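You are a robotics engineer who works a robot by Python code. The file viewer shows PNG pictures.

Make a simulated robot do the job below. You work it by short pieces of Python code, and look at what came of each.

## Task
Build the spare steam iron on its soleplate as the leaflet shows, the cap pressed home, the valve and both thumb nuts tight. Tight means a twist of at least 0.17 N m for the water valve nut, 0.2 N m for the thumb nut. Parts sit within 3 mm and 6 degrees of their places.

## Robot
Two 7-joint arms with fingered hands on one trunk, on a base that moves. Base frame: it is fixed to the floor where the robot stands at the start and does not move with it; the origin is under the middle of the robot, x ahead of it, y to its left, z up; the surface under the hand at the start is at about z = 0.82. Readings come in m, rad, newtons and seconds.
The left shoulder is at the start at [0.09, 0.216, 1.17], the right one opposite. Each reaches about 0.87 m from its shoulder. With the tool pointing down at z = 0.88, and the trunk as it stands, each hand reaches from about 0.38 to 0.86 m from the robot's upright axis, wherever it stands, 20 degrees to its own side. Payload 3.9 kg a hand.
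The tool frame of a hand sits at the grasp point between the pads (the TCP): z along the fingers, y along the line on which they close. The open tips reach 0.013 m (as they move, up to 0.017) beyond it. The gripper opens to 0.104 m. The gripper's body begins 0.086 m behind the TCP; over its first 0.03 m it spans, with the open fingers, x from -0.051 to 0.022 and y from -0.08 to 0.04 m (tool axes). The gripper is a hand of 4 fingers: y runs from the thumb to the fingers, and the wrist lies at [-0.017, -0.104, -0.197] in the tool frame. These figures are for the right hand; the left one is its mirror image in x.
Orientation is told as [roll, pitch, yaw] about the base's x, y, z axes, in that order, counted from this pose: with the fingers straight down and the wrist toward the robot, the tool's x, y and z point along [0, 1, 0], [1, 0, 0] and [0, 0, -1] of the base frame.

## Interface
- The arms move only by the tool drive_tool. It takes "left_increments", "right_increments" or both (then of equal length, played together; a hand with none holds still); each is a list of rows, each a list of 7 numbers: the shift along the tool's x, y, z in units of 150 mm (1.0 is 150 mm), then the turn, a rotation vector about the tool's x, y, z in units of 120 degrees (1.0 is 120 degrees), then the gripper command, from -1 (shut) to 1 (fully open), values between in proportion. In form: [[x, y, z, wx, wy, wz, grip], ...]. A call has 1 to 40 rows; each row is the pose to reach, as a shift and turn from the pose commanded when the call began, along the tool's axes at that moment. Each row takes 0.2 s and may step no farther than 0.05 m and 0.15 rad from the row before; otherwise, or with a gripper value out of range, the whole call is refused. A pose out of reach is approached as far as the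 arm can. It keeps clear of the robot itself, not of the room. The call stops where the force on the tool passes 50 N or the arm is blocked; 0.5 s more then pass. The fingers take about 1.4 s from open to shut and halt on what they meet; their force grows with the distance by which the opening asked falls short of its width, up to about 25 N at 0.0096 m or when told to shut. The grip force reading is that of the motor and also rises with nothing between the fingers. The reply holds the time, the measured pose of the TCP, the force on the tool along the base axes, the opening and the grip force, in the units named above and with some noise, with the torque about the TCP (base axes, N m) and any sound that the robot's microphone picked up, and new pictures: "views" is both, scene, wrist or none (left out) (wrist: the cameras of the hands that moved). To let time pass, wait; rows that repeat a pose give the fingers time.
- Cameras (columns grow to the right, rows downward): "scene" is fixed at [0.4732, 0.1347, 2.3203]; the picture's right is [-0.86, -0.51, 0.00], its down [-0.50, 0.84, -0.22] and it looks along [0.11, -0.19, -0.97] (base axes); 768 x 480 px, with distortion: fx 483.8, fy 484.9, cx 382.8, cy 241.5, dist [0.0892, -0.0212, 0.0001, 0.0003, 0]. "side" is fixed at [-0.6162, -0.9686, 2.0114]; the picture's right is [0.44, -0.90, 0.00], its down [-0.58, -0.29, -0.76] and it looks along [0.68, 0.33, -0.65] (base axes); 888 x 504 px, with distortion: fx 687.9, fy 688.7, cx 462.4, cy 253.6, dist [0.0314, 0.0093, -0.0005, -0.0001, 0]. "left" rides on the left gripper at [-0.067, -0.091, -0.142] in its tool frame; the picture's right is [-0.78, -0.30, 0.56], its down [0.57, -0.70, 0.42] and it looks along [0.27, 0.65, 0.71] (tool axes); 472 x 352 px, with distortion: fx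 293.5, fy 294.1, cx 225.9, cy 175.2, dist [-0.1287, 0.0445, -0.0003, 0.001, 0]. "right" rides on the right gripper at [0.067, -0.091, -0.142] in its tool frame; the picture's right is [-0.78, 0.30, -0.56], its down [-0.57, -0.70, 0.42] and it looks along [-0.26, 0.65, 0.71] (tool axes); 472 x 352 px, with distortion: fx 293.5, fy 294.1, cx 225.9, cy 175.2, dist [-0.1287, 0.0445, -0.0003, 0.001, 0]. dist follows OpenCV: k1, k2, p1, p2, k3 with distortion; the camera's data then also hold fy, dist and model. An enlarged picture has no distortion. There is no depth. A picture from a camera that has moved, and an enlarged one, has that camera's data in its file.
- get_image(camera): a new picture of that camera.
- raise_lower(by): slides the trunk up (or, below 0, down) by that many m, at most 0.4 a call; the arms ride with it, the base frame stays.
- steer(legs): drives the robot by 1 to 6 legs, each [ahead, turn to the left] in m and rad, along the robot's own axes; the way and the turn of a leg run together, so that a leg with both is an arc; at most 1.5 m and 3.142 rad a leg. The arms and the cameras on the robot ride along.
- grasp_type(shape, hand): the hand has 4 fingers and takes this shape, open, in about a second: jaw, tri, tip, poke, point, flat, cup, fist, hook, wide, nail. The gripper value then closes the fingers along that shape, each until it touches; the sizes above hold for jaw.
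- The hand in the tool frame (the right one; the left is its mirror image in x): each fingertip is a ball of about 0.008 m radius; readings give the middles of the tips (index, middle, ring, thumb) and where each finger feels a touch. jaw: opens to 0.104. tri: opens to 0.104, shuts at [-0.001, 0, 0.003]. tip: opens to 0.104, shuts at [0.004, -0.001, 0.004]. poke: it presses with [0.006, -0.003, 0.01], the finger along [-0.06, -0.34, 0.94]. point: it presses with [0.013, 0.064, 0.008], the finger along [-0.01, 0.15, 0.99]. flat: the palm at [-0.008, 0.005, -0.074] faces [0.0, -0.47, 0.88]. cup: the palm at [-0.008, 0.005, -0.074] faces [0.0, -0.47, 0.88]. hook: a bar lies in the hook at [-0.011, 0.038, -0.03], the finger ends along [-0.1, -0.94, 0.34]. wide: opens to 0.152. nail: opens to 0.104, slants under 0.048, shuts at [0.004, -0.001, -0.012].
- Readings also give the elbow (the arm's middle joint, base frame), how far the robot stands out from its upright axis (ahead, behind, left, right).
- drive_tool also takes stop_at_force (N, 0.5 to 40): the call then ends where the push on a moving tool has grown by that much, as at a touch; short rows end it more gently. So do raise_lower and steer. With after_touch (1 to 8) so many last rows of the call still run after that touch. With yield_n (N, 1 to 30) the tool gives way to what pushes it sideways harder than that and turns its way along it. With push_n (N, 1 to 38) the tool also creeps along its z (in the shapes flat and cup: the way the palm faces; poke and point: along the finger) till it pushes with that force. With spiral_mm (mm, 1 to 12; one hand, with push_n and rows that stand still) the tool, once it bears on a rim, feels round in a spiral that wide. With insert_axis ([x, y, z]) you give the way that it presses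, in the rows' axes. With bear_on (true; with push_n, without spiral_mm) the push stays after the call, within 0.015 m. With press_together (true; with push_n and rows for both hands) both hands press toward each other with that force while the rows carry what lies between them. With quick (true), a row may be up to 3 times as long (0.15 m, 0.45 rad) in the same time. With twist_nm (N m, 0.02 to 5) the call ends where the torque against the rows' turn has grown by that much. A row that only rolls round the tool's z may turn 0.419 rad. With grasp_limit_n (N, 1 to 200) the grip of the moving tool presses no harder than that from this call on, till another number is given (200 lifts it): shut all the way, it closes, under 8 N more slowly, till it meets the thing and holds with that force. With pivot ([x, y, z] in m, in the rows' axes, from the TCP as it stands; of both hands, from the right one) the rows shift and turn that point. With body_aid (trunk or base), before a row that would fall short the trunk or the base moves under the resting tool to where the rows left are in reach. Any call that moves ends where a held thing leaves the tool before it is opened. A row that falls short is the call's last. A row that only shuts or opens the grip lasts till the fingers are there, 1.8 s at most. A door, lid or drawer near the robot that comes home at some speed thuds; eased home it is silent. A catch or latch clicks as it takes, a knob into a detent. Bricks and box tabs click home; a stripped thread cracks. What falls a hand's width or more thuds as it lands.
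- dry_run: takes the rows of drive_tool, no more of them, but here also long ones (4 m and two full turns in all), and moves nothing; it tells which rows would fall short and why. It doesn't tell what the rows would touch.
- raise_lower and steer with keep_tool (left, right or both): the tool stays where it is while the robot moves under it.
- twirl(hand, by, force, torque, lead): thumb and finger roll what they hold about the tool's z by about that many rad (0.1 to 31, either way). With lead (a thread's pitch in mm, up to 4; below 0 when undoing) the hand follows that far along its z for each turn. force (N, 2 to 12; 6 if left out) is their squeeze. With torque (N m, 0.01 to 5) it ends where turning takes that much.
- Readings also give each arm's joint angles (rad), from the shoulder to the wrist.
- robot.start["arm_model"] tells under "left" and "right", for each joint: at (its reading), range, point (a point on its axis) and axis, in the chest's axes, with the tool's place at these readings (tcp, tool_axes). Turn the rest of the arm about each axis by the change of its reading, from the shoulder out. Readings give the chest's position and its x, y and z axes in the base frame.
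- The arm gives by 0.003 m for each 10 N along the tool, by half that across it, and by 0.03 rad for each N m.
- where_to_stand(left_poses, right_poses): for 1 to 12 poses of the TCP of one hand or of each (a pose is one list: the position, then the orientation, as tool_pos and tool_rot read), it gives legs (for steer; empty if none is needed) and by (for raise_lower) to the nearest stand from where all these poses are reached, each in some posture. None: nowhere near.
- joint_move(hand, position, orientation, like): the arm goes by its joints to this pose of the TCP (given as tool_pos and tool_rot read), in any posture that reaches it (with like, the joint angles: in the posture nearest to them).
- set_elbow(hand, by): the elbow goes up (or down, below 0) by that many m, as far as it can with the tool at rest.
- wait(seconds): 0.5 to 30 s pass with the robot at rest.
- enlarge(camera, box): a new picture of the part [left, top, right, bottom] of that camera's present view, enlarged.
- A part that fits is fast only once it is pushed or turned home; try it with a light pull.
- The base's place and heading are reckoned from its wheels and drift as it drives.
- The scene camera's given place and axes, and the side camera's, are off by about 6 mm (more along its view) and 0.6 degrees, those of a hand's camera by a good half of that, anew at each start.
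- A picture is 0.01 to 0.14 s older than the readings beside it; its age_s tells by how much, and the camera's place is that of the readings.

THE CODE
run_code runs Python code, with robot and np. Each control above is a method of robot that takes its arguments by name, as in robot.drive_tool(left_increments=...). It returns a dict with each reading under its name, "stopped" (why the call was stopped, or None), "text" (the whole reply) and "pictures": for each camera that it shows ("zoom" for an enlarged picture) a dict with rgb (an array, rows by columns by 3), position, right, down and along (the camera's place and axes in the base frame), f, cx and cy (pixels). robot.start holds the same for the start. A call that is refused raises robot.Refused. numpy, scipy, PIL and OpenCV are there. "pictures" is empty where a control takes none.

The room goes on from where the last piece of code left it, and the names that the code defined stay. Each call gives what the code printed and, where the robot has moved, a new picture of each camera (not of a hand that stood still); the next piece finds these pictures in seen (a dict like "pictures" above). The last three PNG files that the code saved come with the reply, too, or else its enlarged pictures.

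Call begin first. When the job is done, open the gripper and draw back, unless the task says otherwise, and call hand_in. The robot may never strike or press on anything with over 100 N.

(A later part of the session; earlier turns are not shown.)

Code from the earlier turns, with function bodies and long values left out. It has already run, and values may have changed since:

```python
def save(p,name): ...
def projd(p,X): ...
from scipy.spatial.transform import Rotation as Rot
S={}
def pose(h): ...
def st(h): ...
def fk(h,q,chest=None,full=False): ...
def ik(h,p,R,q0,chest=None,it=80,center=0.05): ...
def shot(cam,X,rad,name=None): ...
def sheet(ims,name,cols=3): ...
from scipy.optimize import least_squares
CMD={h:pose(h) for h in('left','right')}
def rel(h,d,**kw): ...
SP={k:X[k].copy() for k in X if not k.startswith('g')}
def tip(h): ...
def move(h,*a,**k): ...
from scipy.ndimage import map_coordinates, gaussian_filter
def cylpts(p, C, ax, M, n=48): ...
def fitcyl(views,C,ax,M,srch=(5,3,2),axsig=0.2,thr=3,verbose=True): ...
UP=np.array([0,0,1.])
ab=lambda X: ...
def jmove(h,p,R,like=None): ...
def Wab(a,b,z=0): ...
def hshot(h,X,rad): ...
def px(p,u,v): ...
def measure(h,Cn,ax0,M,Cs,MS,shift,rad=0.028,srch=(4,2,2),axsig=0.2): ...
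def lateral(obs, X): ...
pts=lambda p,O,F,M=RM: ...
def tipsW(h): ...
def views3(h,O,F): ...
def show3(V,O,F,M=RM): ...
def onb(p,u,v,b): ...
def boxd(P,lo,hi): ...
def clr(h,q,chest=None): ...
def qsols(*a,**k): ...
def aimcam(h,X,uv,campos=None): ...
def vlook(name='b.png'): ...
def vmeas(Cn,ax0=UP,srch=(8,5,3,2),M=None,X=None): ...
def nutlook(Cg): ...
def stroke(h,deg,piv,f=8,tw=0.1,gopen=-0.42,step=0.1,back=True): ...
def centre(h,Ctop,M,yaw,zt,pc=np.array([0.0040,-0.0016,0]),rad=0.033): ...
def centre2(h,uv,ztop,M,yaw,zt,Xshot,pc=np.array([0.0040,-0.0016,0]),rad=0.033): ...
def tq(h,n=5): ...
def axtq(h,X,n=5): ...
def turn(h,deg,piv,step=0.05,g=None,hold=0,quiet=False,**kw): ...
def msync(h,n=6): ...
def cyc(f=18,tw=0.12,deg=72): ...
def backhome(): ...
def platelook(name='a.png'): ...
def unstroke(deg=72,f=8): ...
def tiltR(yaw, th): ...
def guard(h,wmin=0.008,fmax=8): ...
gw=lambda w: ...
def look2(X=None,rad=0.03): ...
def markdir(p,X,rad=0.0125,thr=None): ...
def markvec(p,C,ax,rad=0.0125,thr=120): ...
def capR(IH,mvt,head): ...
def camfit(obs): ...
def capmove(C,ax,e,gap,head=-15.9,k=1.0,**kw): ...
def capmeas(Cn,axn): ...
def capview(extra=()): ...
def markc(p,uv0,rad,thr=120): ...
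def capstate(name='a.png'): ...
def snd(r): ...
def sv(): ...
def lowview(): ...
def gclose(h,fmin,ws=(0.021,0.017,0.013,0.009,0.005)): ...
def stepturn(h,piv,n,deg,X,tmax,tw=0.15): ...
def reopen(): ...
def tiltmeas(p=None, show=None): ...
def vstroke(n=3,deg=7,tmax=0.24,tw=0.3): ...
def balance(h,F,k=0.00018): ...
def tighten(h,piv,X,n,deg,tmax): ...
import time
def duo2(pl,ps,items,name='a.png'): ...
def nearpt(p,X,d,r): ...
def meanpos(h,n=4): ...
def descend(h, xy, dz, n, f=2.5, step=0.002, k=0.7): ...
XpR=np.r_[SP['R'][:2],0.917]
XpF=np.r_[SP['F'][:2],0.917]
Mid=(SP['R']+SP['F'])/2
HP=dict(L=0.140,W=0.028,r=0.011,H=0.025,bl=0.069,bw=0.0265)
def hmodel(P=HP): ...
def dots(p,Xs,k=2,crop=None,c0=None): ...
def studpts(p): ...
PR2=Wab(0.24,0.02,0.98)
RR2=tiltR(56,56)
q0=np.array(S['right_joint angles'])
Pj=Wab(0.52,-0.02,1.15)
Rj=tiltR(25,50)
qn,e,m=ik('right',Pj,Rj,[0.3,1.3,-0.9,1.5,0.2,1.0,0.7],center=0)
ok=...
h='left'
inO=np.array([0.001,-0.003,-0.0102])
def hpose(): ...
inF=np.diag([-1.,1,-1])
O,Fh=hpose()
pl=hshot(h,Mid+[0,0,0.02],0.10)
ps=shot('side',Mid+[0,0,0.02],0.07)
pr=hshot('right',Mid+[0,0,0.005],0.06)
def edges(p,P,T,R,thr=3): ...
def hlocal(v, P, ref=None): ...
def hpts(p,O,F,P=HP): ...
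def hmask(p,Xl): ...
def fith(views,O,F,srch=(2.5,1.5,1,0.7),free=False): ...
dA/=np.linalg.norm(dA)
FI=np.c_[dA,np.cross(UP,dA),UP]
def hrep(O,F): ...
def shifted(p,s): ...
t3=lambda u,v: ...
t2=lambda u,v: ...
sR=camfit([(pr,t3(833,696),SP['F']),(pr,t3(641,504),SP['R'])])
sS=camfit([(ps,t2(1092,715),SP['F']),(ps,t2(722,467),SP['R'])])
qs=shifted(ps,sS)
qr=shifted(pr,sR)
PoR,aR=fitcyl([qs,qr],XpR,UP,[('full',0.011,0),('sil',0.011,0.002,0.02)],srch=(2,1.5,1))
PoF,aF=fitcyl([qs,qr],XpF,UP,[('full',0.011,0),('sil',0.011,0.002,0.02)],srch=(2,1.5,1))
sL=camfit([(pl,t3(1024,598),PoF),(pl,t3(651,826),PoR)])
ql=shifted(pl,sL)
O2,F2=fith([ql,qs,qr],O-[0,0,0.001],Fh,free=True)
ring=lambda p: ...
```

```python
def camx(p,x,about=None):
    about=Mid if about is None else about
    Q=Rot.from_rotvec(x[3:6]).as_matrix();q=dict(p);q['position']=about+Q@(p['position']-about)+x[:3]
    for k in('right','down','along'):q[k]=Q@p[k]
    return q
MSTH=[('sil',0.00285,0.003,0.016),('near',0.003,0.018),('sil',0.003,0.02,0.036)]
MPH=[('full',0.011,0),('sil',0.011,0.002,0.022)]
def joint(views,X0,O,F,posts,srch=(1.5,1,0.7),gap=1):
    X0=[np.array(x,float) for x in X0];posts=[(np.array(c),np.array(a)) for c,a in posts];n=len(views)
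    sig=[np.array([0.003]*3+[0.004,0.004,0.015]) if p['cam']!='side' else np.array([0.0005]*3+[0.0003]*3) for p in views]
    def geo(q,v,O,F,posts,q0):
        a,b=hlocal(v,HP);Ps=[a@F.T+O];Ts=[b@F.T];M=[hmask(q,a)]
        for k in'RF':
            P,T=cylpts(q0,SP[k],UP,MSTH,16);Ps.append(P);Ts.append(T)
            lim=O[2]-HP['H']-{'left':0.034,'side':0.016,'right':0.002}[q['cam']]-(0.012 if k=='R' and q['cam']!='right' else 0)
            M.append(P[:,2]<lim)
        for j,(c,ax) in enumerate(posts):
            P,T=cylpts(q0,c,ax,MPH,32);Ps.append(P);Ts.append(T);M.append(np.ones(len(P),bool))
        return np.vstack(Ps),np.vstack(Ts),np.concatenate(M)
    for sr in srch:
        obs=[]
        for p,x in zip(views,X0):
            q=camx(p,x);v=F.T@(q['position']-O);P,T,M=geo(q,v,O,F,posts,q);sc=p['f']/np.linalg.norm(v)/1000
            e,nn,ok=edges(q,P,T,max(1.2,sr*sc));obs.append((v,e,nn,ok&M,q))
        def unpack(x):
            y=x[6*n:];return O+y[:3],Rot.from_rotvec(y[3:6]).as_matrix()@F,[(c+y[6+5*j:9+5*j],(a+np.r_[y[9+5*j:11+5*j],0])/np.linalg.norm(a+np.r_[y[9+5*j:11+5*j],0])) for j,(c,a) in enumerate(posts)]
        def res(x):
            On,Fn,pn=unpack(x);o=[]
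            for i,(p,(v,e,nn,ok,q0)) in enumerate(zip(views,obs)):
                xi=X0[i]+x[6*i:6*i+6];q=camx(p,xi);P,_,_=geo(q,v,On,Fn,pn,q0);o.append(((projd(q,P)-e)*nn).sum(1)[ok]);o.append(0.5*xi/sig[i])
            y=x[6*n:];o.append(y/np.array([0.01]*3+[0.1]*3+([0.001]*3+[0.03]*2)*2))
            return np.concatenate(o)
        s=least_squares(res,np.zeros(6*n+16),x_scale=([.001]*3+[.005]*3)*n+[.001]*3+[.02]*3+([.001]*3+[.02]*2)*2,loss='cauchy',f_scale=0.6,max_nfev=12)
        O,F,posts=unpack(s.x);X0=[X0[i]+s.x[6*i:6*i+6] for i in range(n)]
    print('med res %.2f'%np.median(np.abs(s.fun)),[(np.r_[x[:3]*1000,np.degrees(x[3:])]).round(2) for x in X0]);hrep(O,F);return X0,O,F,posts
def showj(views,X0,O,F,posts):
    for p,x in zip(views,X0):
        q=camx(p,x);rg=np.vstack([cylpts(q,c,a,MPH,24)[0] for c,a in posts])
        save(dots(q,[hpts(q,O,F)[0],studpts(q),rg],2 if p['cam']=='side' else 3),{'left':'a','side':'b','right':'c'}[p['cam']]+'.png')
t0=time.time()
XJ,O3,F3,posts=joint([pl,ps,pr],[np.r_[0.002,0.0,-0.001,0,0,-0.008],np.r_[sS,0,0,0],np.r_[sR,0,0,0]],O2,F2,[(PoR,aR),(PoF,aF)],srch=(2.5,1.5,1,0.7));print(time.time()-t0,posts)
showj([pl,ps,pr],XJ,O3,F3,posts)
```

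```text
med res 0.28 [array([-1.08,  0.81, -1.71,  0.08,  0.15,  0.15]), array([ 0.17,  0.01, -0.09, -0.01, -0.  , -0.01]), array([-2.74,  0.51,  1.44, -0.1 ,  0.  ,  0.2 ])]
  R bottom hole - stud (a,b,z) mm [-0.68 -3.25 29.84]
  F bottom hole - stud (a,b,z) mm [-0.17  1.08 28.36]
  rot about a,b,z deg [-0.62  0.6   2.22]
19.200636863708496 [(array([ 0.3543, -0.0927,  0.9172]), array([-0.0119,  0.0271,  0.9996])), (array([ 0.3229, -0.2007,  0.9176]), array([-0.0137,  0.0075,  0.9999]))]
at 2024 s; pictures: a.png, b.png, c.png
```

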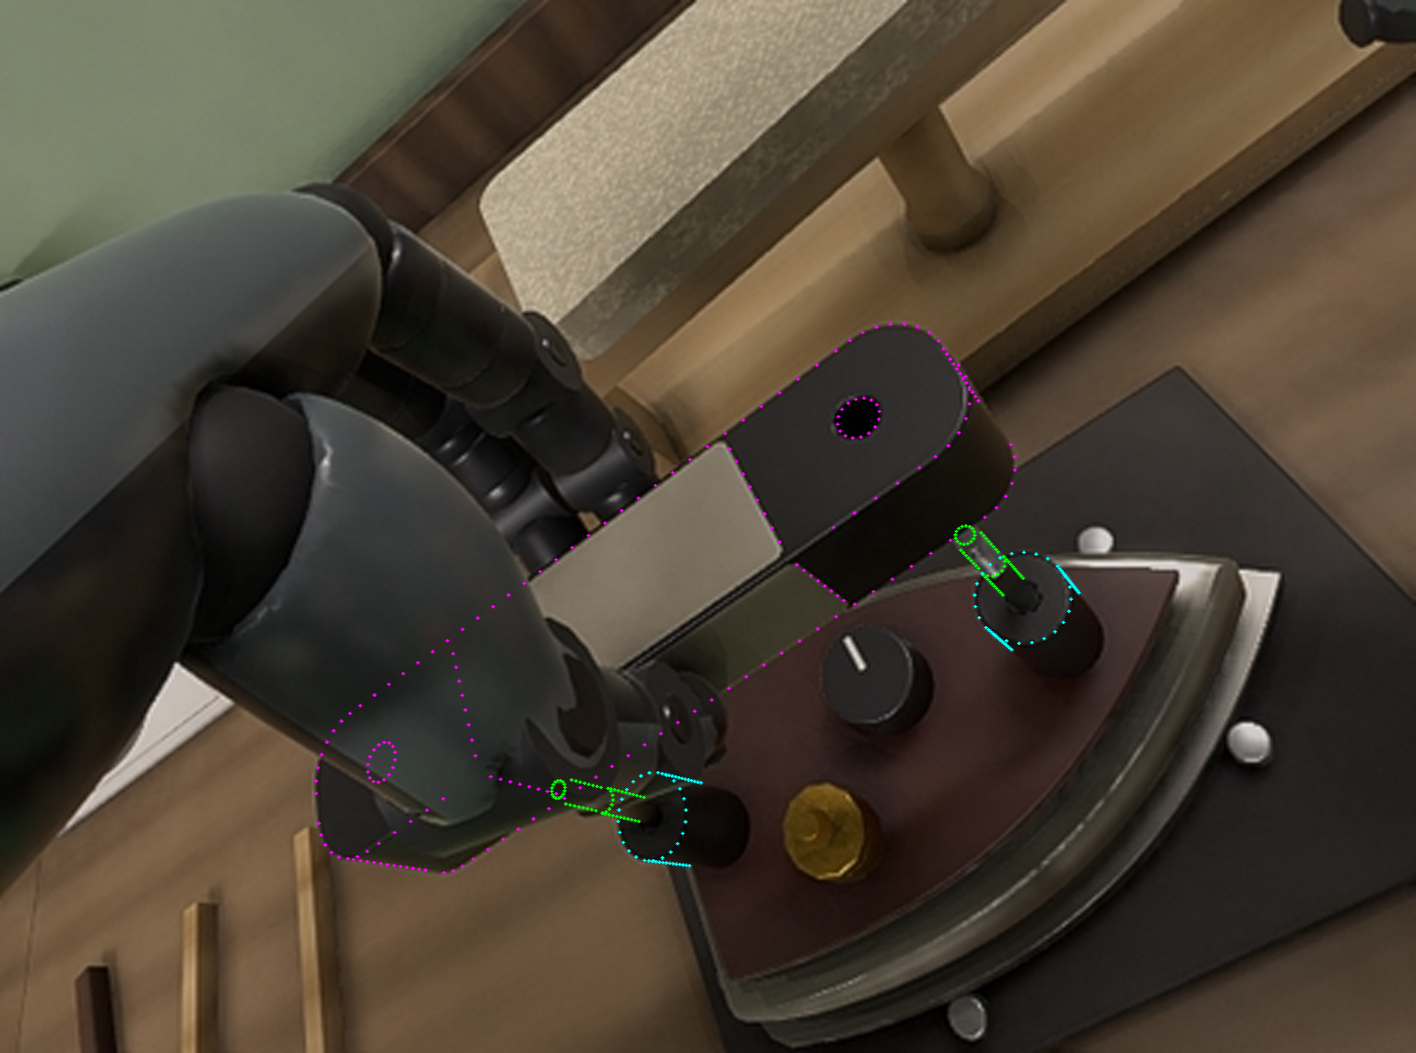

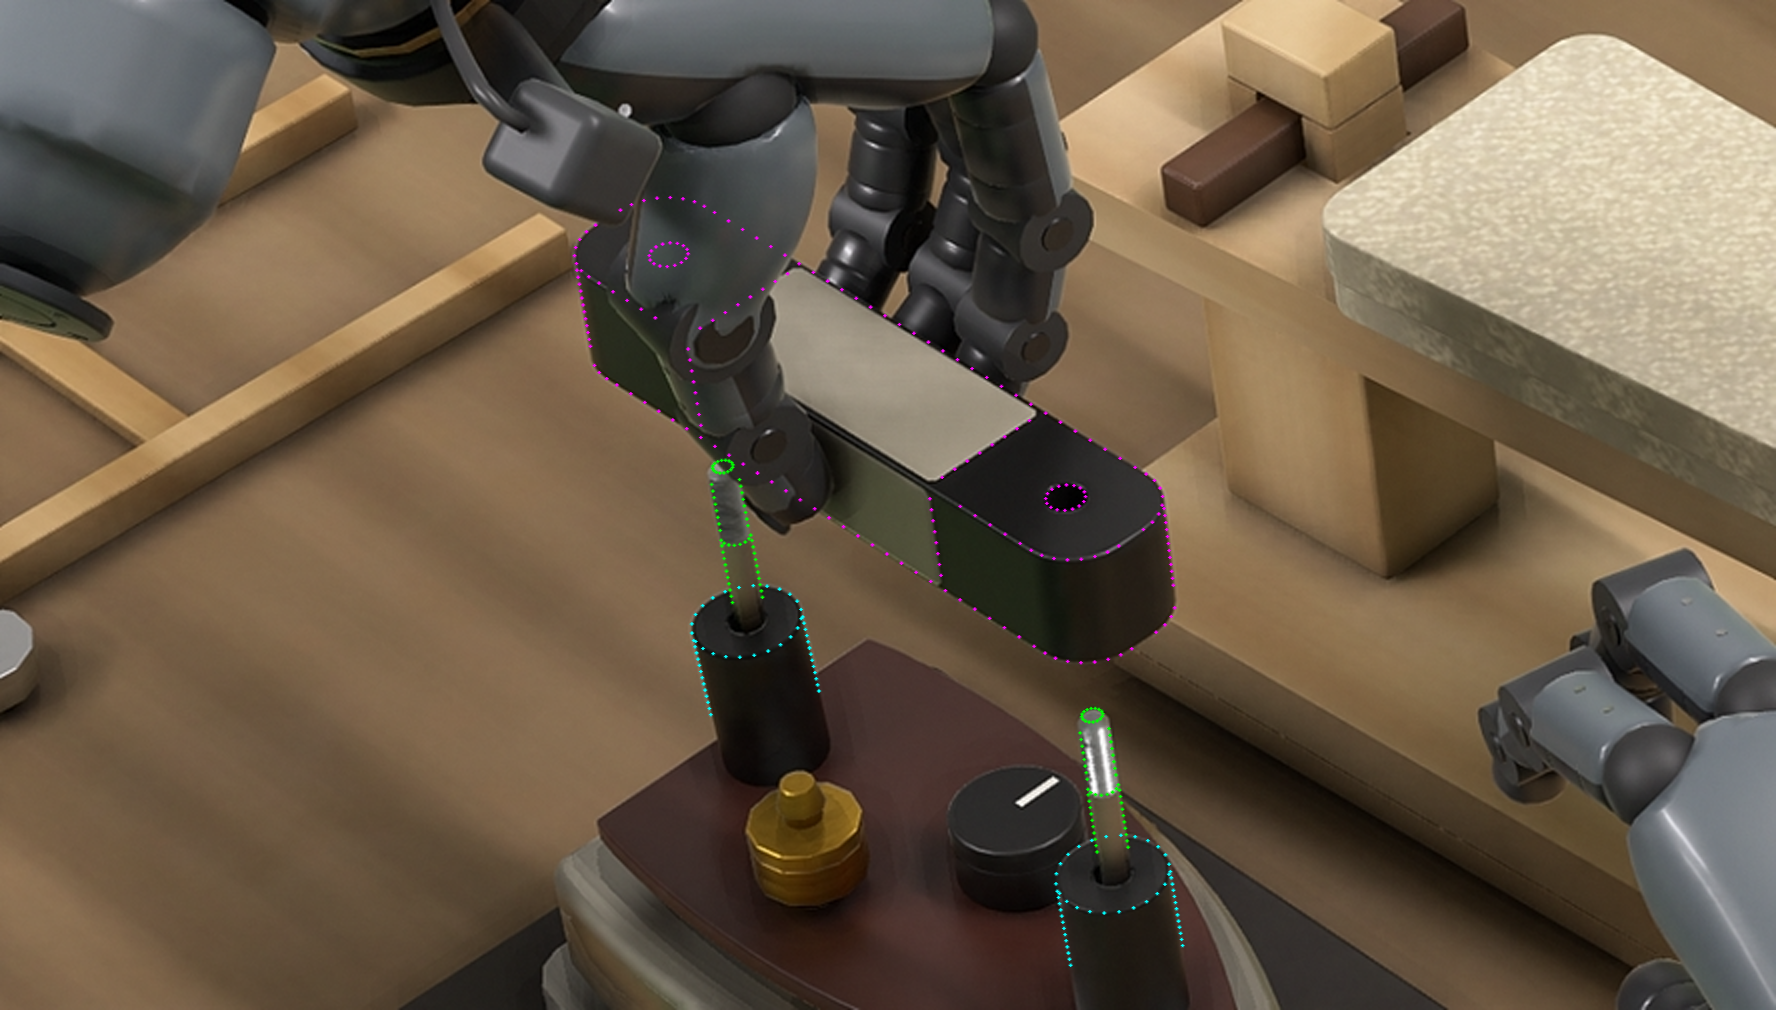

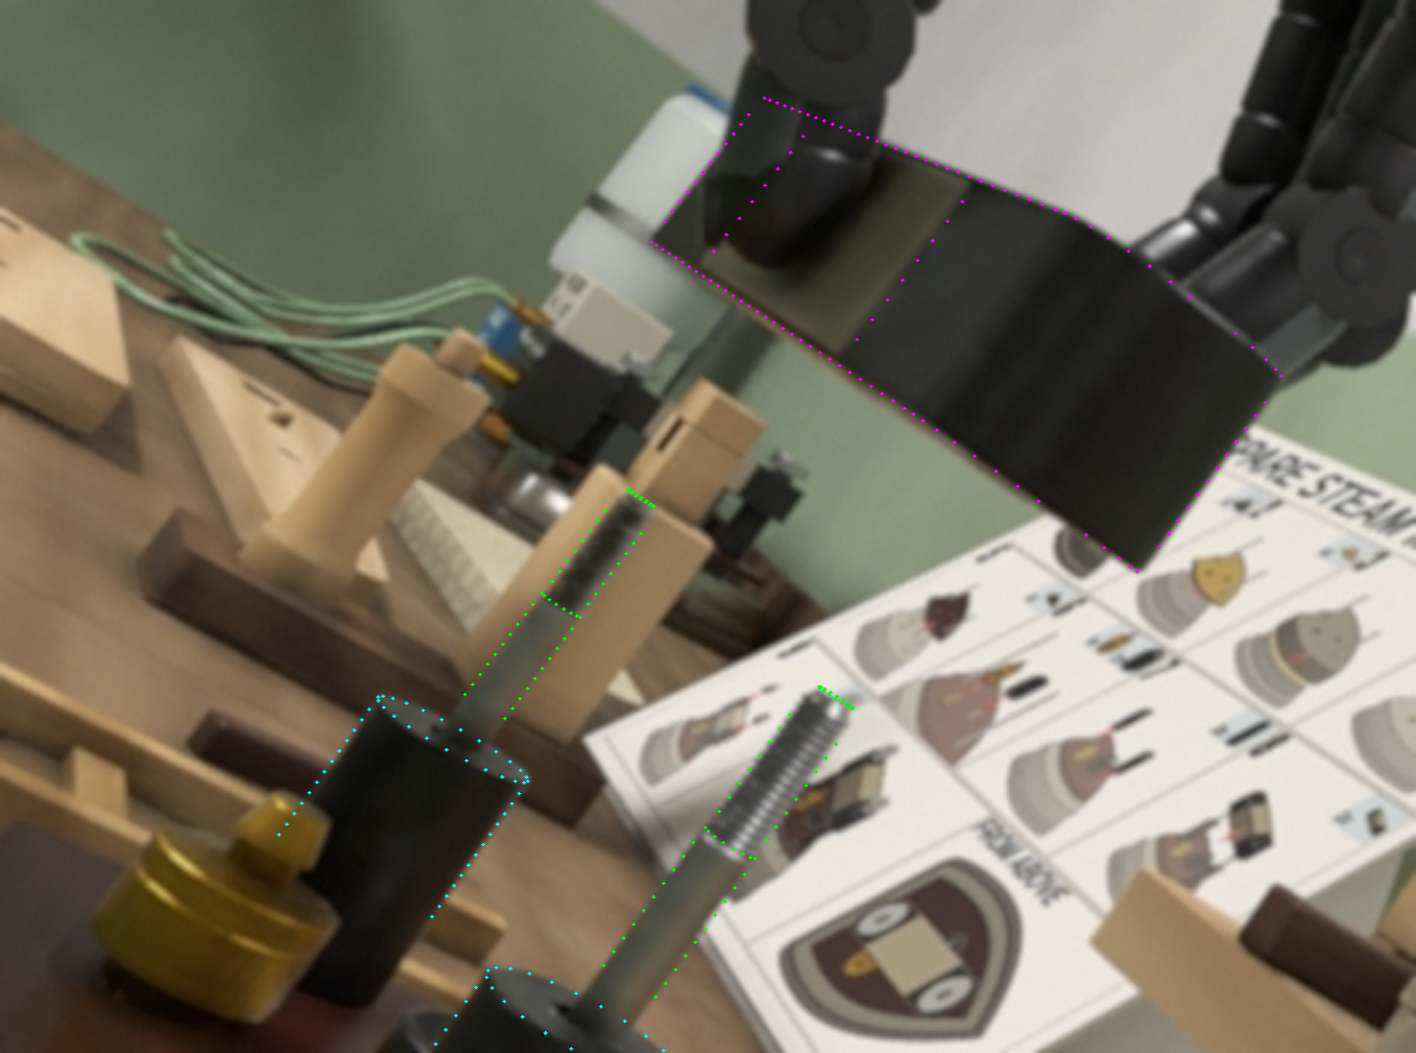

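```python
def halign(O,F,gap,gain=1,**kw):
    p,R=CMD['left'];D=Rot.from_rotvec(gain*Rot.from_matrix(FI@F.T).as_rotvec()).as_matrix();B=O+F@np.array([0,0,-HP['H']])
    T=np.r_[B[:2]+gain*(Mid[:2]-B[:2]),Mid[2]+gap]
    r=move('left',T+D@(p-B),D@R,step=0.004,**kw);return T+[0,0,HP['H']],D@F
def hmeas(O,F,show=True,srch=(2.5,1.5,1,0.7)):
    global qs,qr
    qs=camx(shot('side',Mid+[0,0,0.02],0.07),XJ[1]);qr=camx(hshot('right',Mid+[0,0,0.005],0.06),XJ[2])
    O,F=fith([qs,qr],O,F,srch=srch)
    if show:
        a=dots(qr,[hpts(qr,O,F)[0],studpts(qr)],2);b=dots(qs,[hpts(qs,O,F)[0],studpts(qs)],2)[200:904,450:1350]
        sheet([a,b],'a.png',2)
    return O,F
O4,F4=halign(O3,F3,0.007);st('left')
O4,F4=hmeas(O4,F4)
```

```text
left pos [ 0.3428 -0.1509  0.9821] rpy [ -0.57  -0.57 -18.17] F [-0.3, 0.5, -1.8] T [0.0, -0.01, -0.03] w 0.0213 gf 17.9 stop None
med res 0.31 [124, 91] {'L': np.float64(147.5), 'W': np.float64(29.0), 'r': np.float64(11.4), 'H': np.float64(25.4), 'bl': np.float64(68.3), 'bw': 26.5}
  R bottom hole - stud (a,b,z) mm [-0.22  1.7   8.19]
  F bottom hole - stud (a,b,z) mm [ 0.33 -1.11  7.31]
  rot about a,b,z deg [-0.05  0.31 -1.44]
at 2026 s; pictures: scene, left, side, a.png
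```

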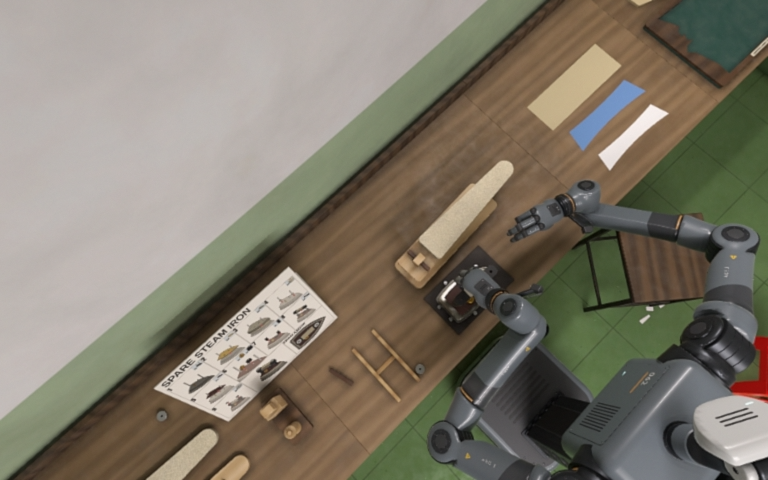

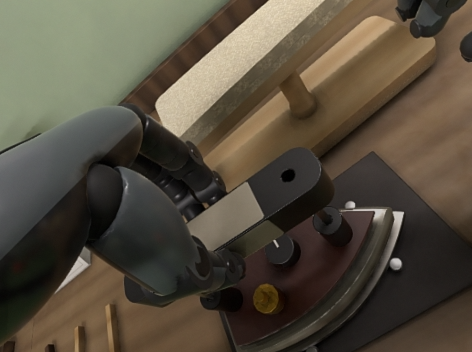

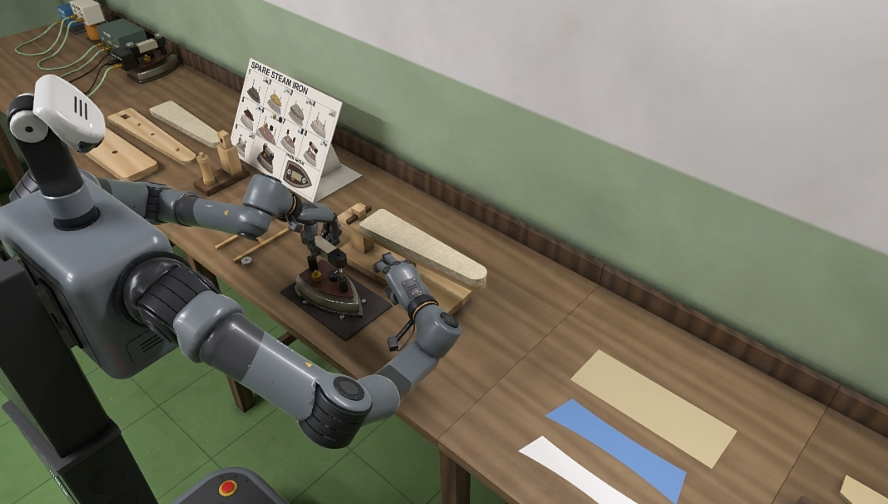

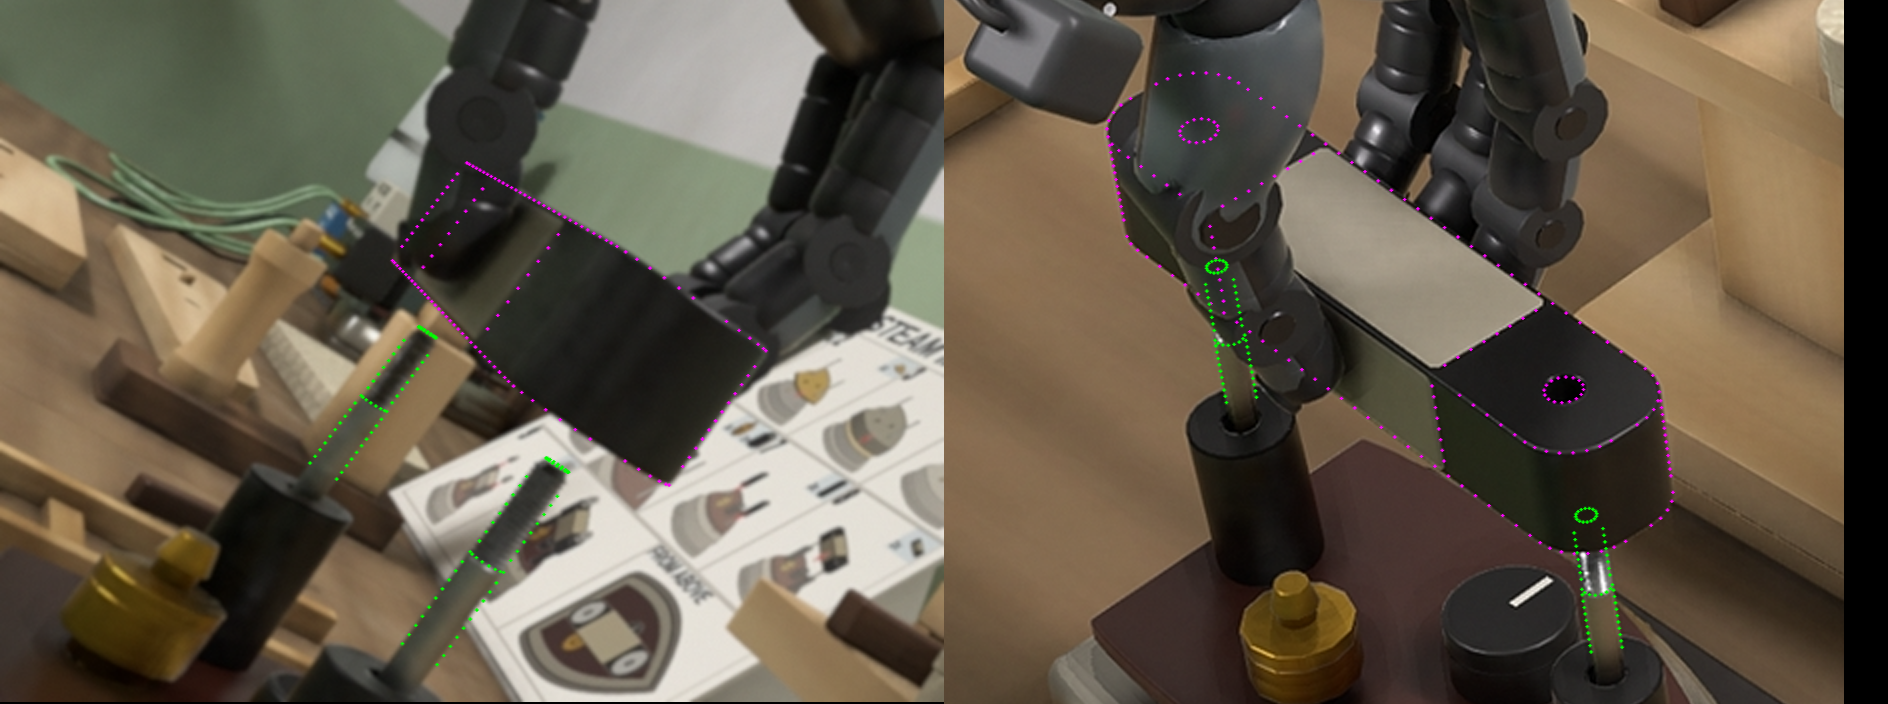

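```python
def herr(O,F): return np.array([FI.T@(O+F@np.array([s*0.056,0,-HP['H']])-SP[k]) for k,s in(('R',-1),('F',1))])
for i in range(5):
    e=herr(O4,F4)
    if np.abs(e[:,1]).max()<0.0005 and abs(e[:,0].mean())<0.0005:break
    O4,F4=halign(O4,F4,0.006,gain=0.5);O4,F4=hmeas(O4,F4)
st('left')
```

```text
med res 0.29 [125, 88] {'L': np.float64(147.5), 'W': np.float64(29.0), 'r': np.float64(11.4), 'H': np.float64(25.4), 'bl': np.float64(68.3), 'bw': 26.5}
  R bottom hole - stud (a,b,z) mm [0.08 0.42 5.89]
  F bottom hole - stud (a,b,z) mm [ 0.66 -1.43  5.07]
  rot about a,b,z deg [ 1.06  0.27 -0.95]
med res 0.26 [125, 87] {'L': np.float64(147.5), 'W': np.float64(29.0), 'r': np.float64(11.4), 'H': np.float64(25.4), 'bl': np.float64(68.3), 'bw': 26.5}
  R bottom hole - stud (a,b,z) mm [-0.13  0.82  5.38]
  F bottom hole - stud (a,b,z) mm [ 0.45 -0.62  4.45]
  rot about a,b,z deg [ 0.88  0.33 -0.74]
med res 0.27 [124, 91] {'L': np.float64(147.5), 'W': np.float64(29.0), 'r': np.float64(11.4), 'H': np.float64(25.4), 'bl': np.float64(68.3), 'bw': 26.5}
  R bottom hole - stud (a,b,z) mm [-1.26 -0.32  6.26]
  F bottom hole - stud (a,b,z) mm [-0.67 -0.21  6.19]
  rot about a,b,z deg [-0.17 -0.1   0.06]
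med res 0.26 [124, 93] {'L': np.float64(147.5), 'W': np.float64(29.0), 'r': np.float64(11.4), 'H': np.float64(25.4), 'bl': np.float64(68.3), 'bw': 26.5}
  R bottom hole - stud (a,b,z) mm [-0.59 -0.48  5.97]
  F bottom hole - stud (a,b,z) mm [-0.01  0.8   6.57]
  rot about a,b,z deg [-0.74 -0.45  0.65]
med res 0.25 [125, 94] {'L': np.float64(147.5), 'W': np.float64(29.0), 'r': np.float64(11.4), 'H': np.float64(25.4), 'bl': np.float64(68.3), 'bw': 26.5}
  R bottom hole - stud (a,b,z) mm [-0.03  0.34  6.09]
  F bottom hole - stud (a,b,z) mm [0.56 1.61 6.36]
  rot about a,b,z deg [-0.4  -0.28  0.65]
left pos [ 0.344  -0.151   0.9799] rpy [ -0.92  -0.23 -16.91] F [0.2, -0.1, -0.9] T [0.0, 0.04, 0.0] w 0.0211 gf 17.8 stop None
at 2028 s; pictures: scene, side, a.png
```

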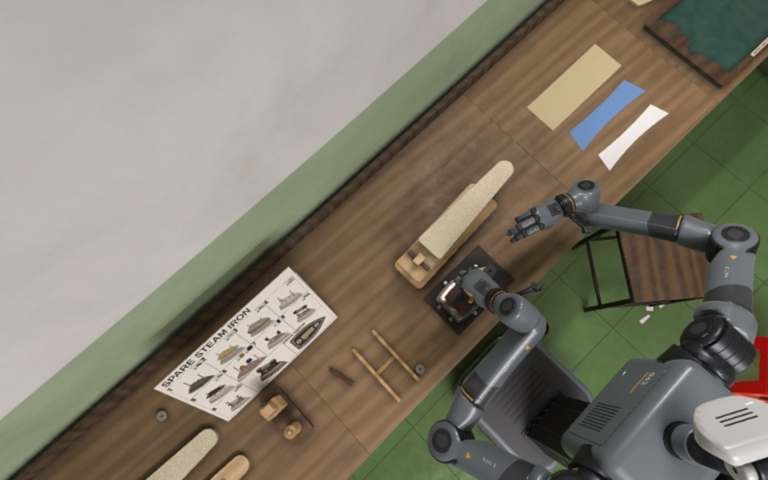

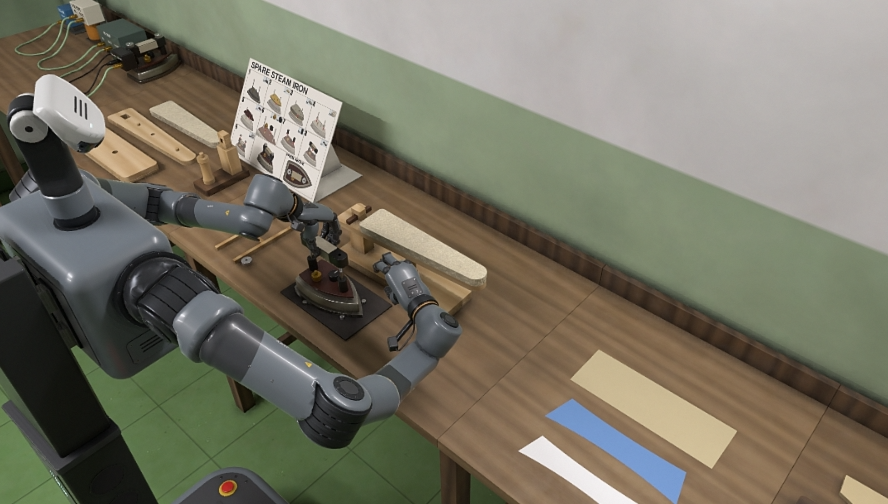

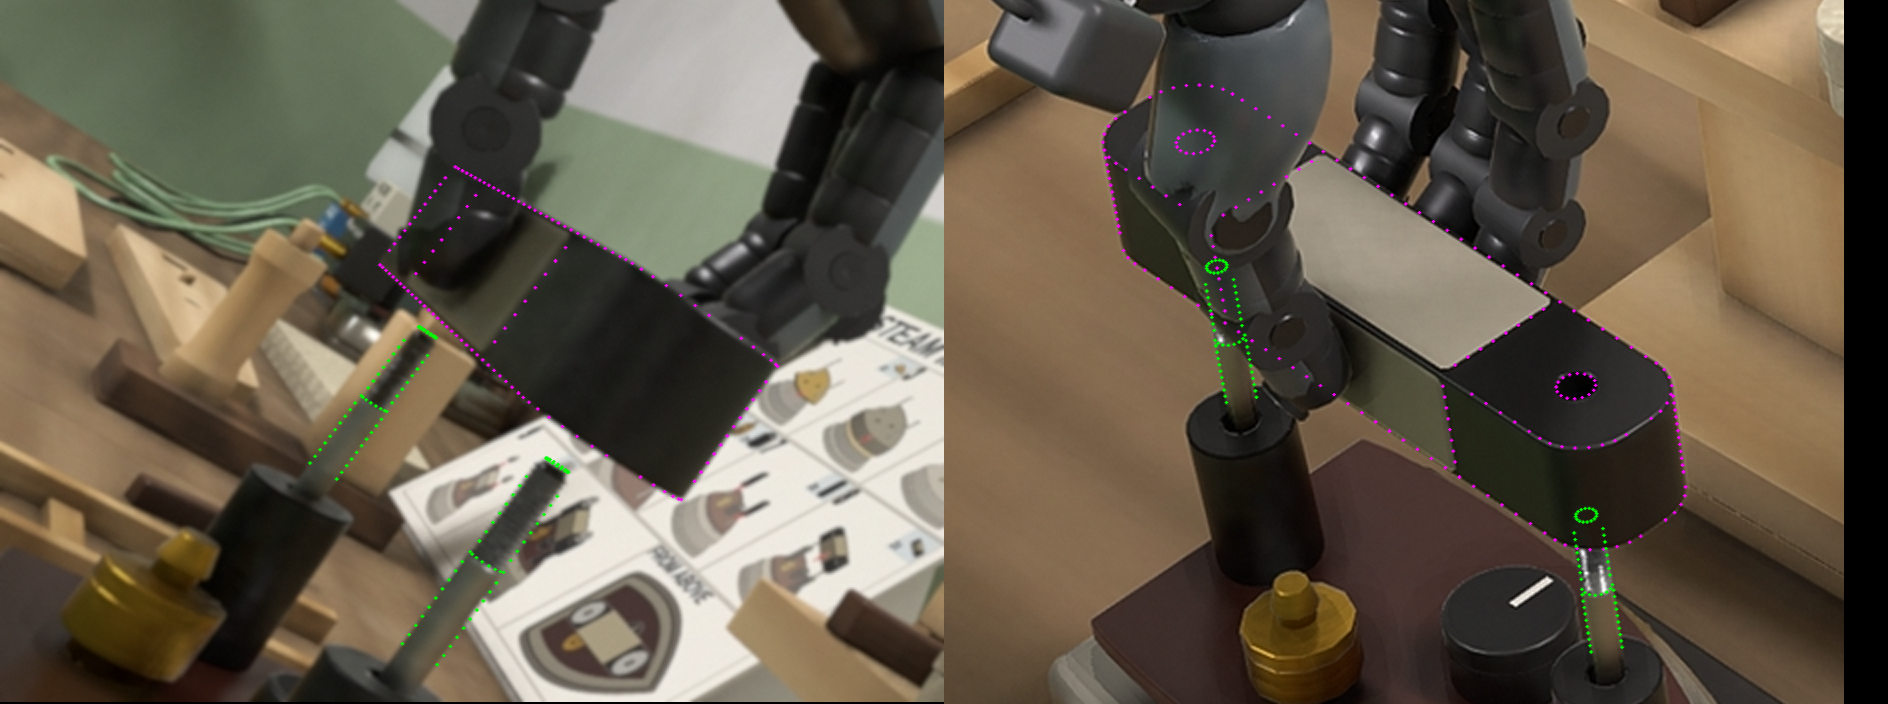

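```python
O4,F4=halign(O4,F4,0.002,gain=0.5);O4,F4=hmeas(O4,F4,show=False)
e=herr(O4,F4)
if np.abs(e[:,:2]).max()<0.0013:
    z=CMD['left'][0][2];r=rel('left',[0,0,-0.010],step=0.0015,stop_at_force=2.5);st('left')
    O4=O4+[0,0,CMD['left'][0][2]-z]
O4,F4=hmeas(O4,F4)
```

```text
med res 0.23 [123, 92] {'L': np.float64(147.5), 'W': np.float64(29.0), 'r': np.float64(11.4), 'H': np.float64(25.4), 'bl': np.float64(68.3), 'bw': 26.5}
  R bottom hole - stud (a,b,z) mm [ 0.99 -0.53  2.92]
  F bottom hole - stud (a,b,z) mm [ 1.58 -0.26  1.91]
  rot about a,b,z deg [0.66 0.38 0.14]
med res 0.26 [123, 92] {'L': np.float64(147.5), 'W': np.float64(29.0), 'r': np.float64(11.4), 'H': np.float64(25.4), 'bl': np.float64(68.3), 'bw': 26.5}
  R bottom hole - stud (a,b,z) mm [ 0.99 -0.56  2.94]
  F bottom hole - stud (a,b,z) mm [ 1.58 -0.25  1.91]
  rot about a,b,z deg [0.66 0.39 0.15]
at 2029 s; pictures: scene, left, side, a.png
```

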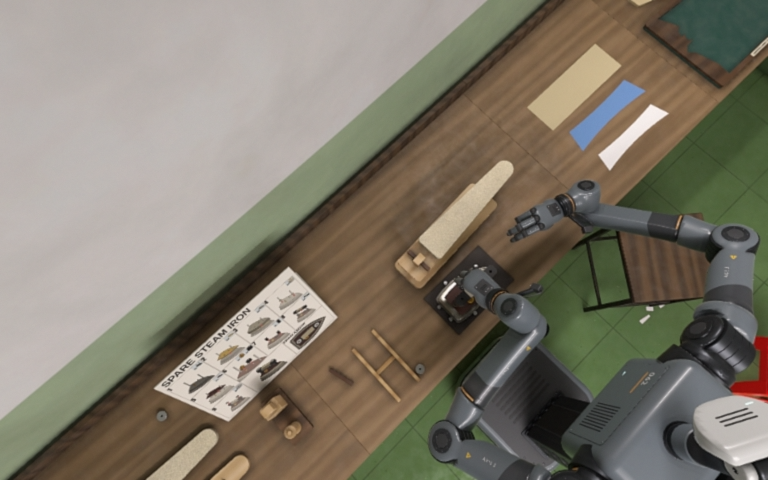

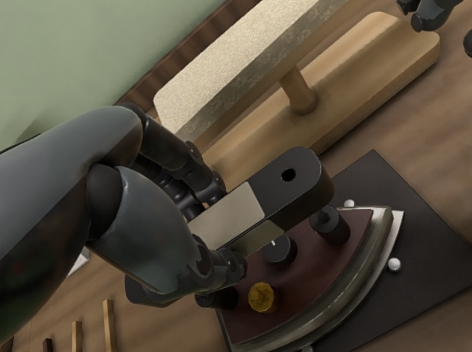

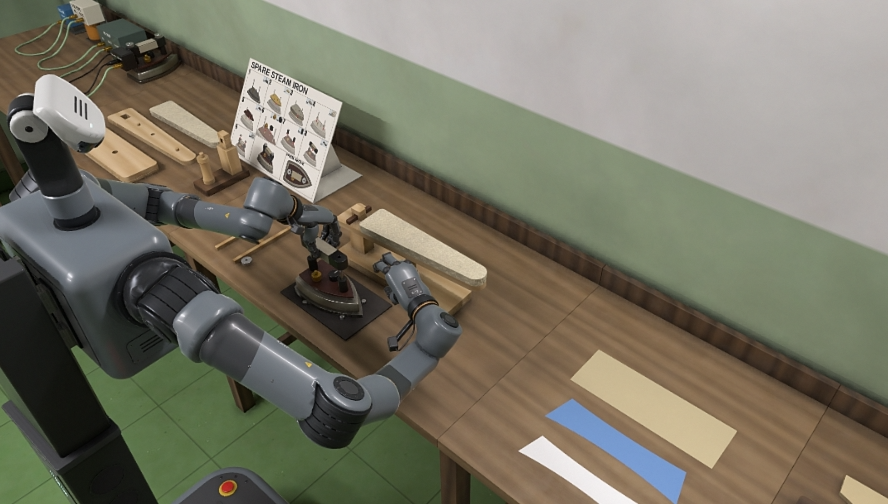

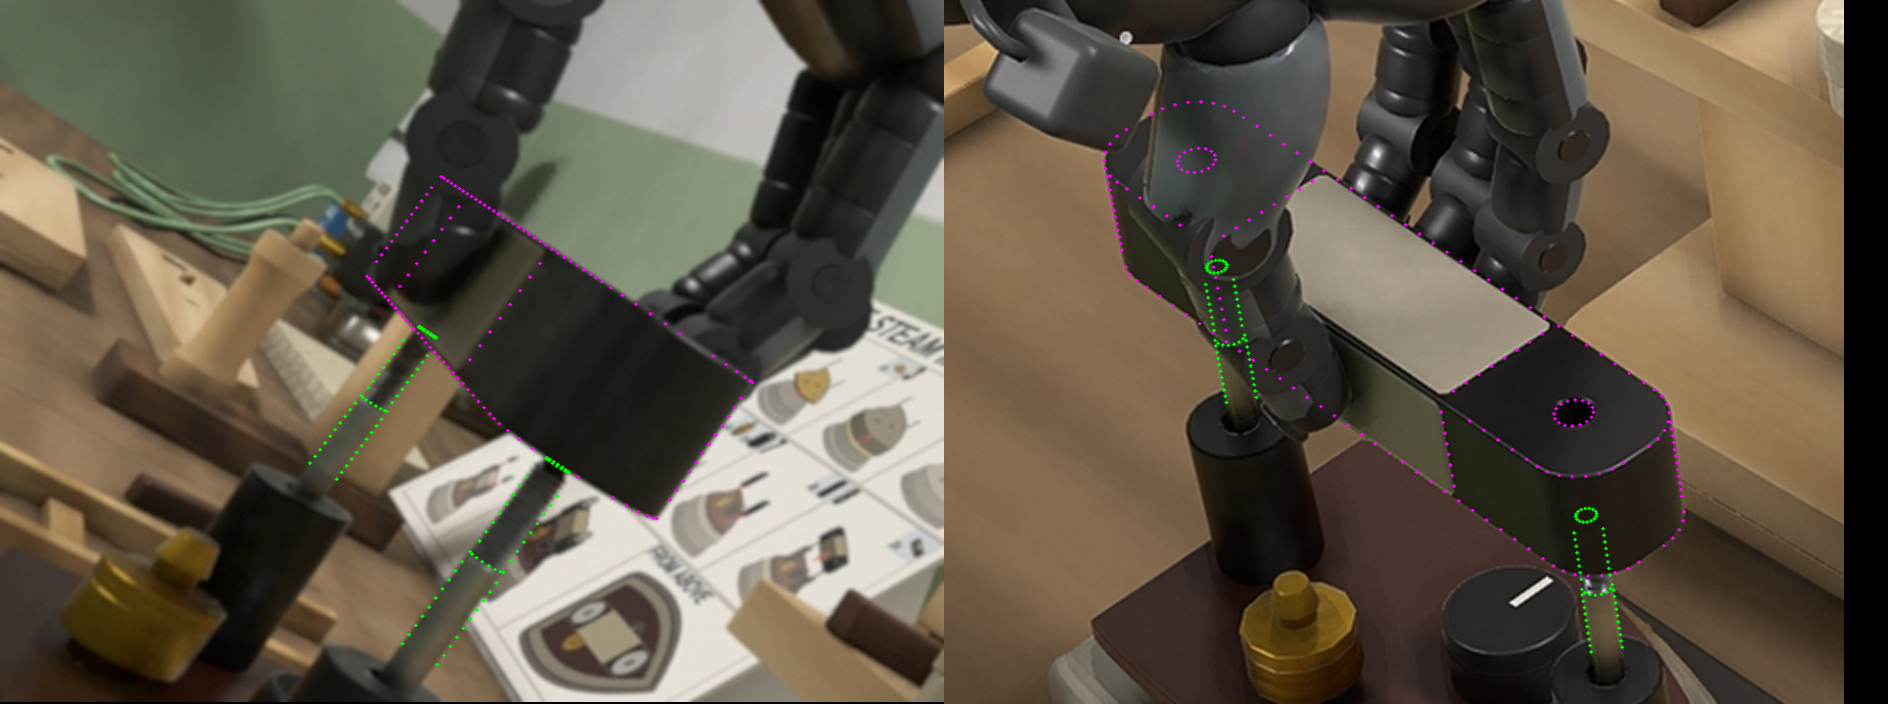

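```python
def hgo(d,f=2.5,step=0.0015,show=True):
    global O4,F4
    p0=pose('left')[0];r=rel('left',FI@np.array(d),step=step,stop_at_force=f);st('left')
    O4=O4+(FI@np.array(d) if not r['stopped'] else [0,0,pose('left')[0][2]-p0[2]]);O4,F4=hmeas(O4,F4,show);return r
r=hgo([-0.0011,0.0003,0],show=False)
if np.abs(herr(O4,F4)[:,:2]).max()<0.0012: r=hgo([0,0,-0.012])
```

```text
left pos [ 0.3412 -0.1497  0.977 ] rpy [ -0.63  -0.46 -17.08] F [0.1, 0.2, -1.7] T [0.02, 0.02, -0.03] w 0.0211 gf 17.7 stop None
med res 0.25 [123, 94] {'L': np.float64(147.5), 'W': np.float64(29.0), 'r': np.float64(11.4), 'H': np.float64(25.4), 'bl': np.float64(68.3), 'bw': 26.5}
  R bottom hole - stud (a,b,z) mm [ 0.27 -0.39  3.4 ]
  F bottom hole - stud (a,b,z) mm [ 0.86 -0.11  2.44]
  rot about a,b,z deg [0.36 0.35 0.14]
left pos [ 0.3439 -0.1496  0.9654] rpy [ -0.63  -0.46 -17.08] F [-0.1, -0.6, -1.3] T [0.07, 0.01, 0.0] w 0.0211 gf 18.0 stop None
med res 0.25 [122, 87] {'L': np.float64(147.5), 'W': np.float64(29.0), 'r': np.float64(11.4), 'H': np.float64(25.4), 'bl': np.float64(68.3), 'bw': 26.5}
  R bottom hole - stud (a,b,z) mm [-1.12  0.45 -9.02]
  F bottom hole - stud (a,b,z) mm [-0.52  0.62 -9.85]
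  rot about a,b,z deg [0.57 0.29 0.09]
at 2032 s; pictures: scene, left, side, a.png
```

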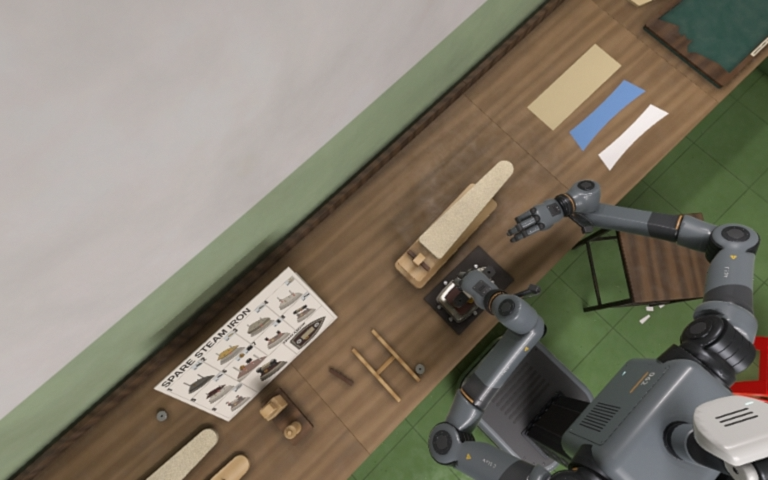

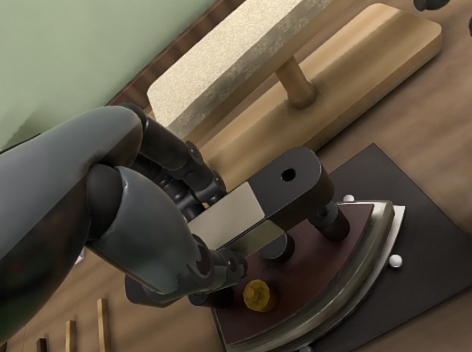

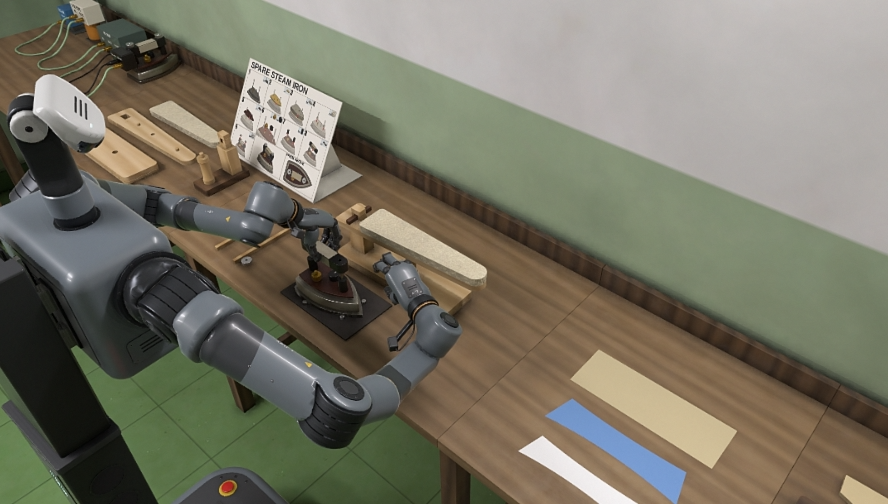

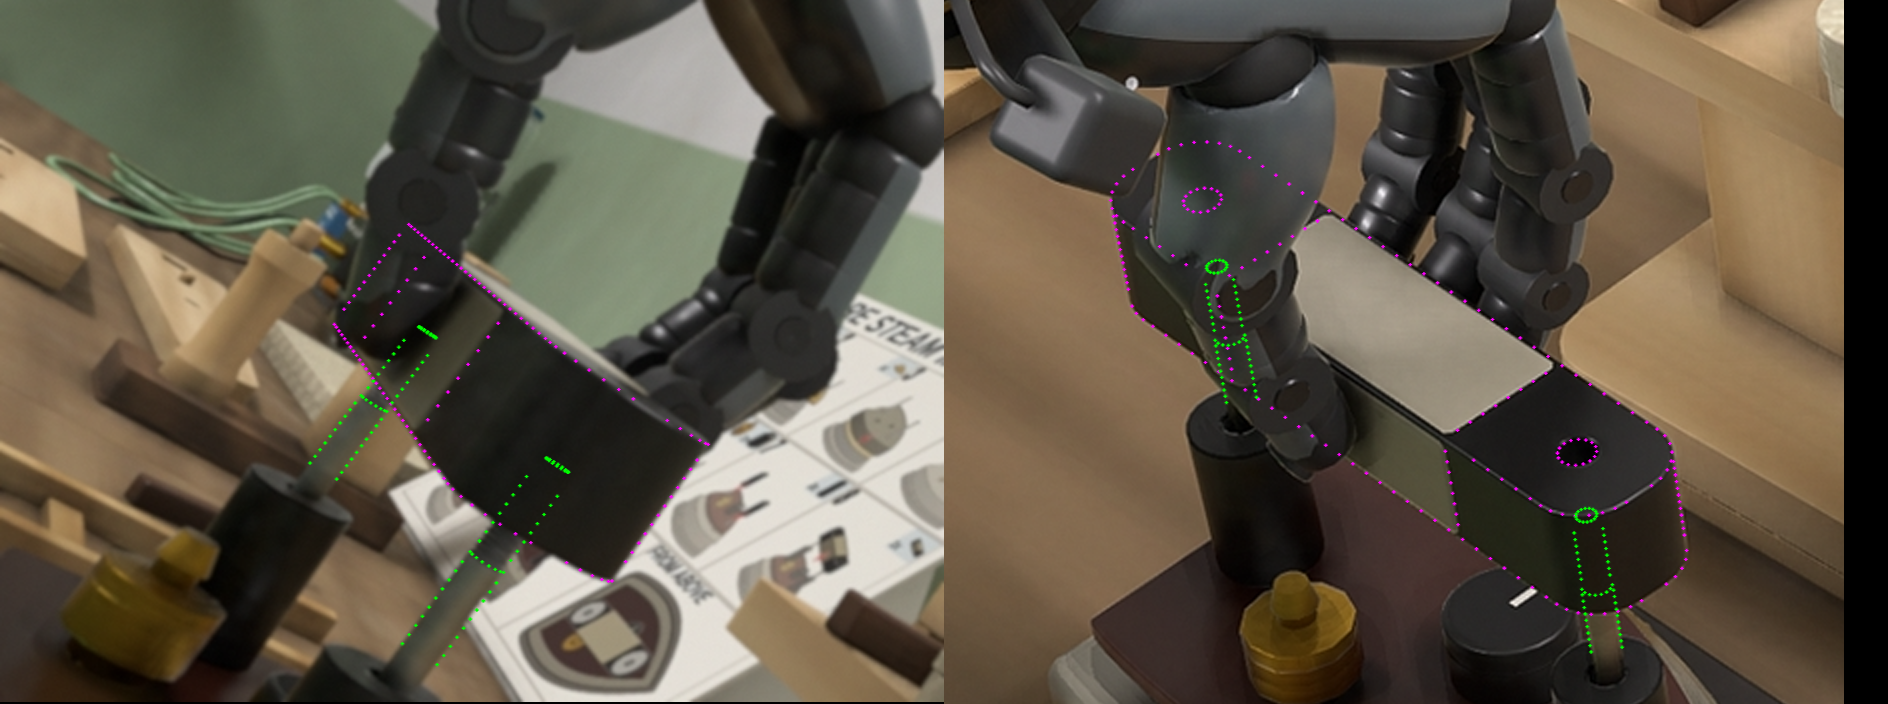

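```python
r=hgo([0.0005,-0.0003,-0.005],show=False)
e=herr(O4,F4).mean(0)
r=hgo([-0.5*e[0],-0.5*e[1],-0.012])
```

```text
left pos [ 0.342  -0.15    0.9601] rpy [ -0.63  -0.46 -17.08] F [0.0, -0.3, -1.8] T [0.01, -0.05, 0.01] w 0.0211 gf 18.6 stop None
med res 0.25 [122, 90] {'L': np.float64(147.5), 'W': np.float64(29.0), 'r': np.float64(11.4), 'H': np.float64(25.4), 'bl': np.float64(68.3), 'bw': 26.5}
  R bottom hole - stud (a,b,z) mm [ -0.75  -0.09 -13.94]
  F bottom hole - stud (a,b,z) mm [ -0.16   0.35 -15.05]
  rot about a,b,z deg [0.41 0.43 0.23]
left pos [ 0.3427 -0.1497  0.9474] rpy [ -0.63  -0.46 -17.08] F [-0.4, 0.2, -0.5] T [-0.03, -0.03, -0.02] w 0.0211 gf 18.0 stop None
med res 0.27 [120, 109] {'L': np.float64(147.5), 'W': np.float64(29.0), 'r': np.float64(11.4), 'H': np.float64(25.4), 'bl': np.float64(68.3), 'bw': 26.5}
  R bottom hole - stud (a,b,z) mm [ -0.72   0.73 -26.16]
  F bottom hole - stud (a,b,z) mm [ -0.13   0.49 -27.32]
  rot about a,b,z deg [ 0.44  0.46 -0.12]
at 2036 s; pictures: scene, left, side, a.png
```

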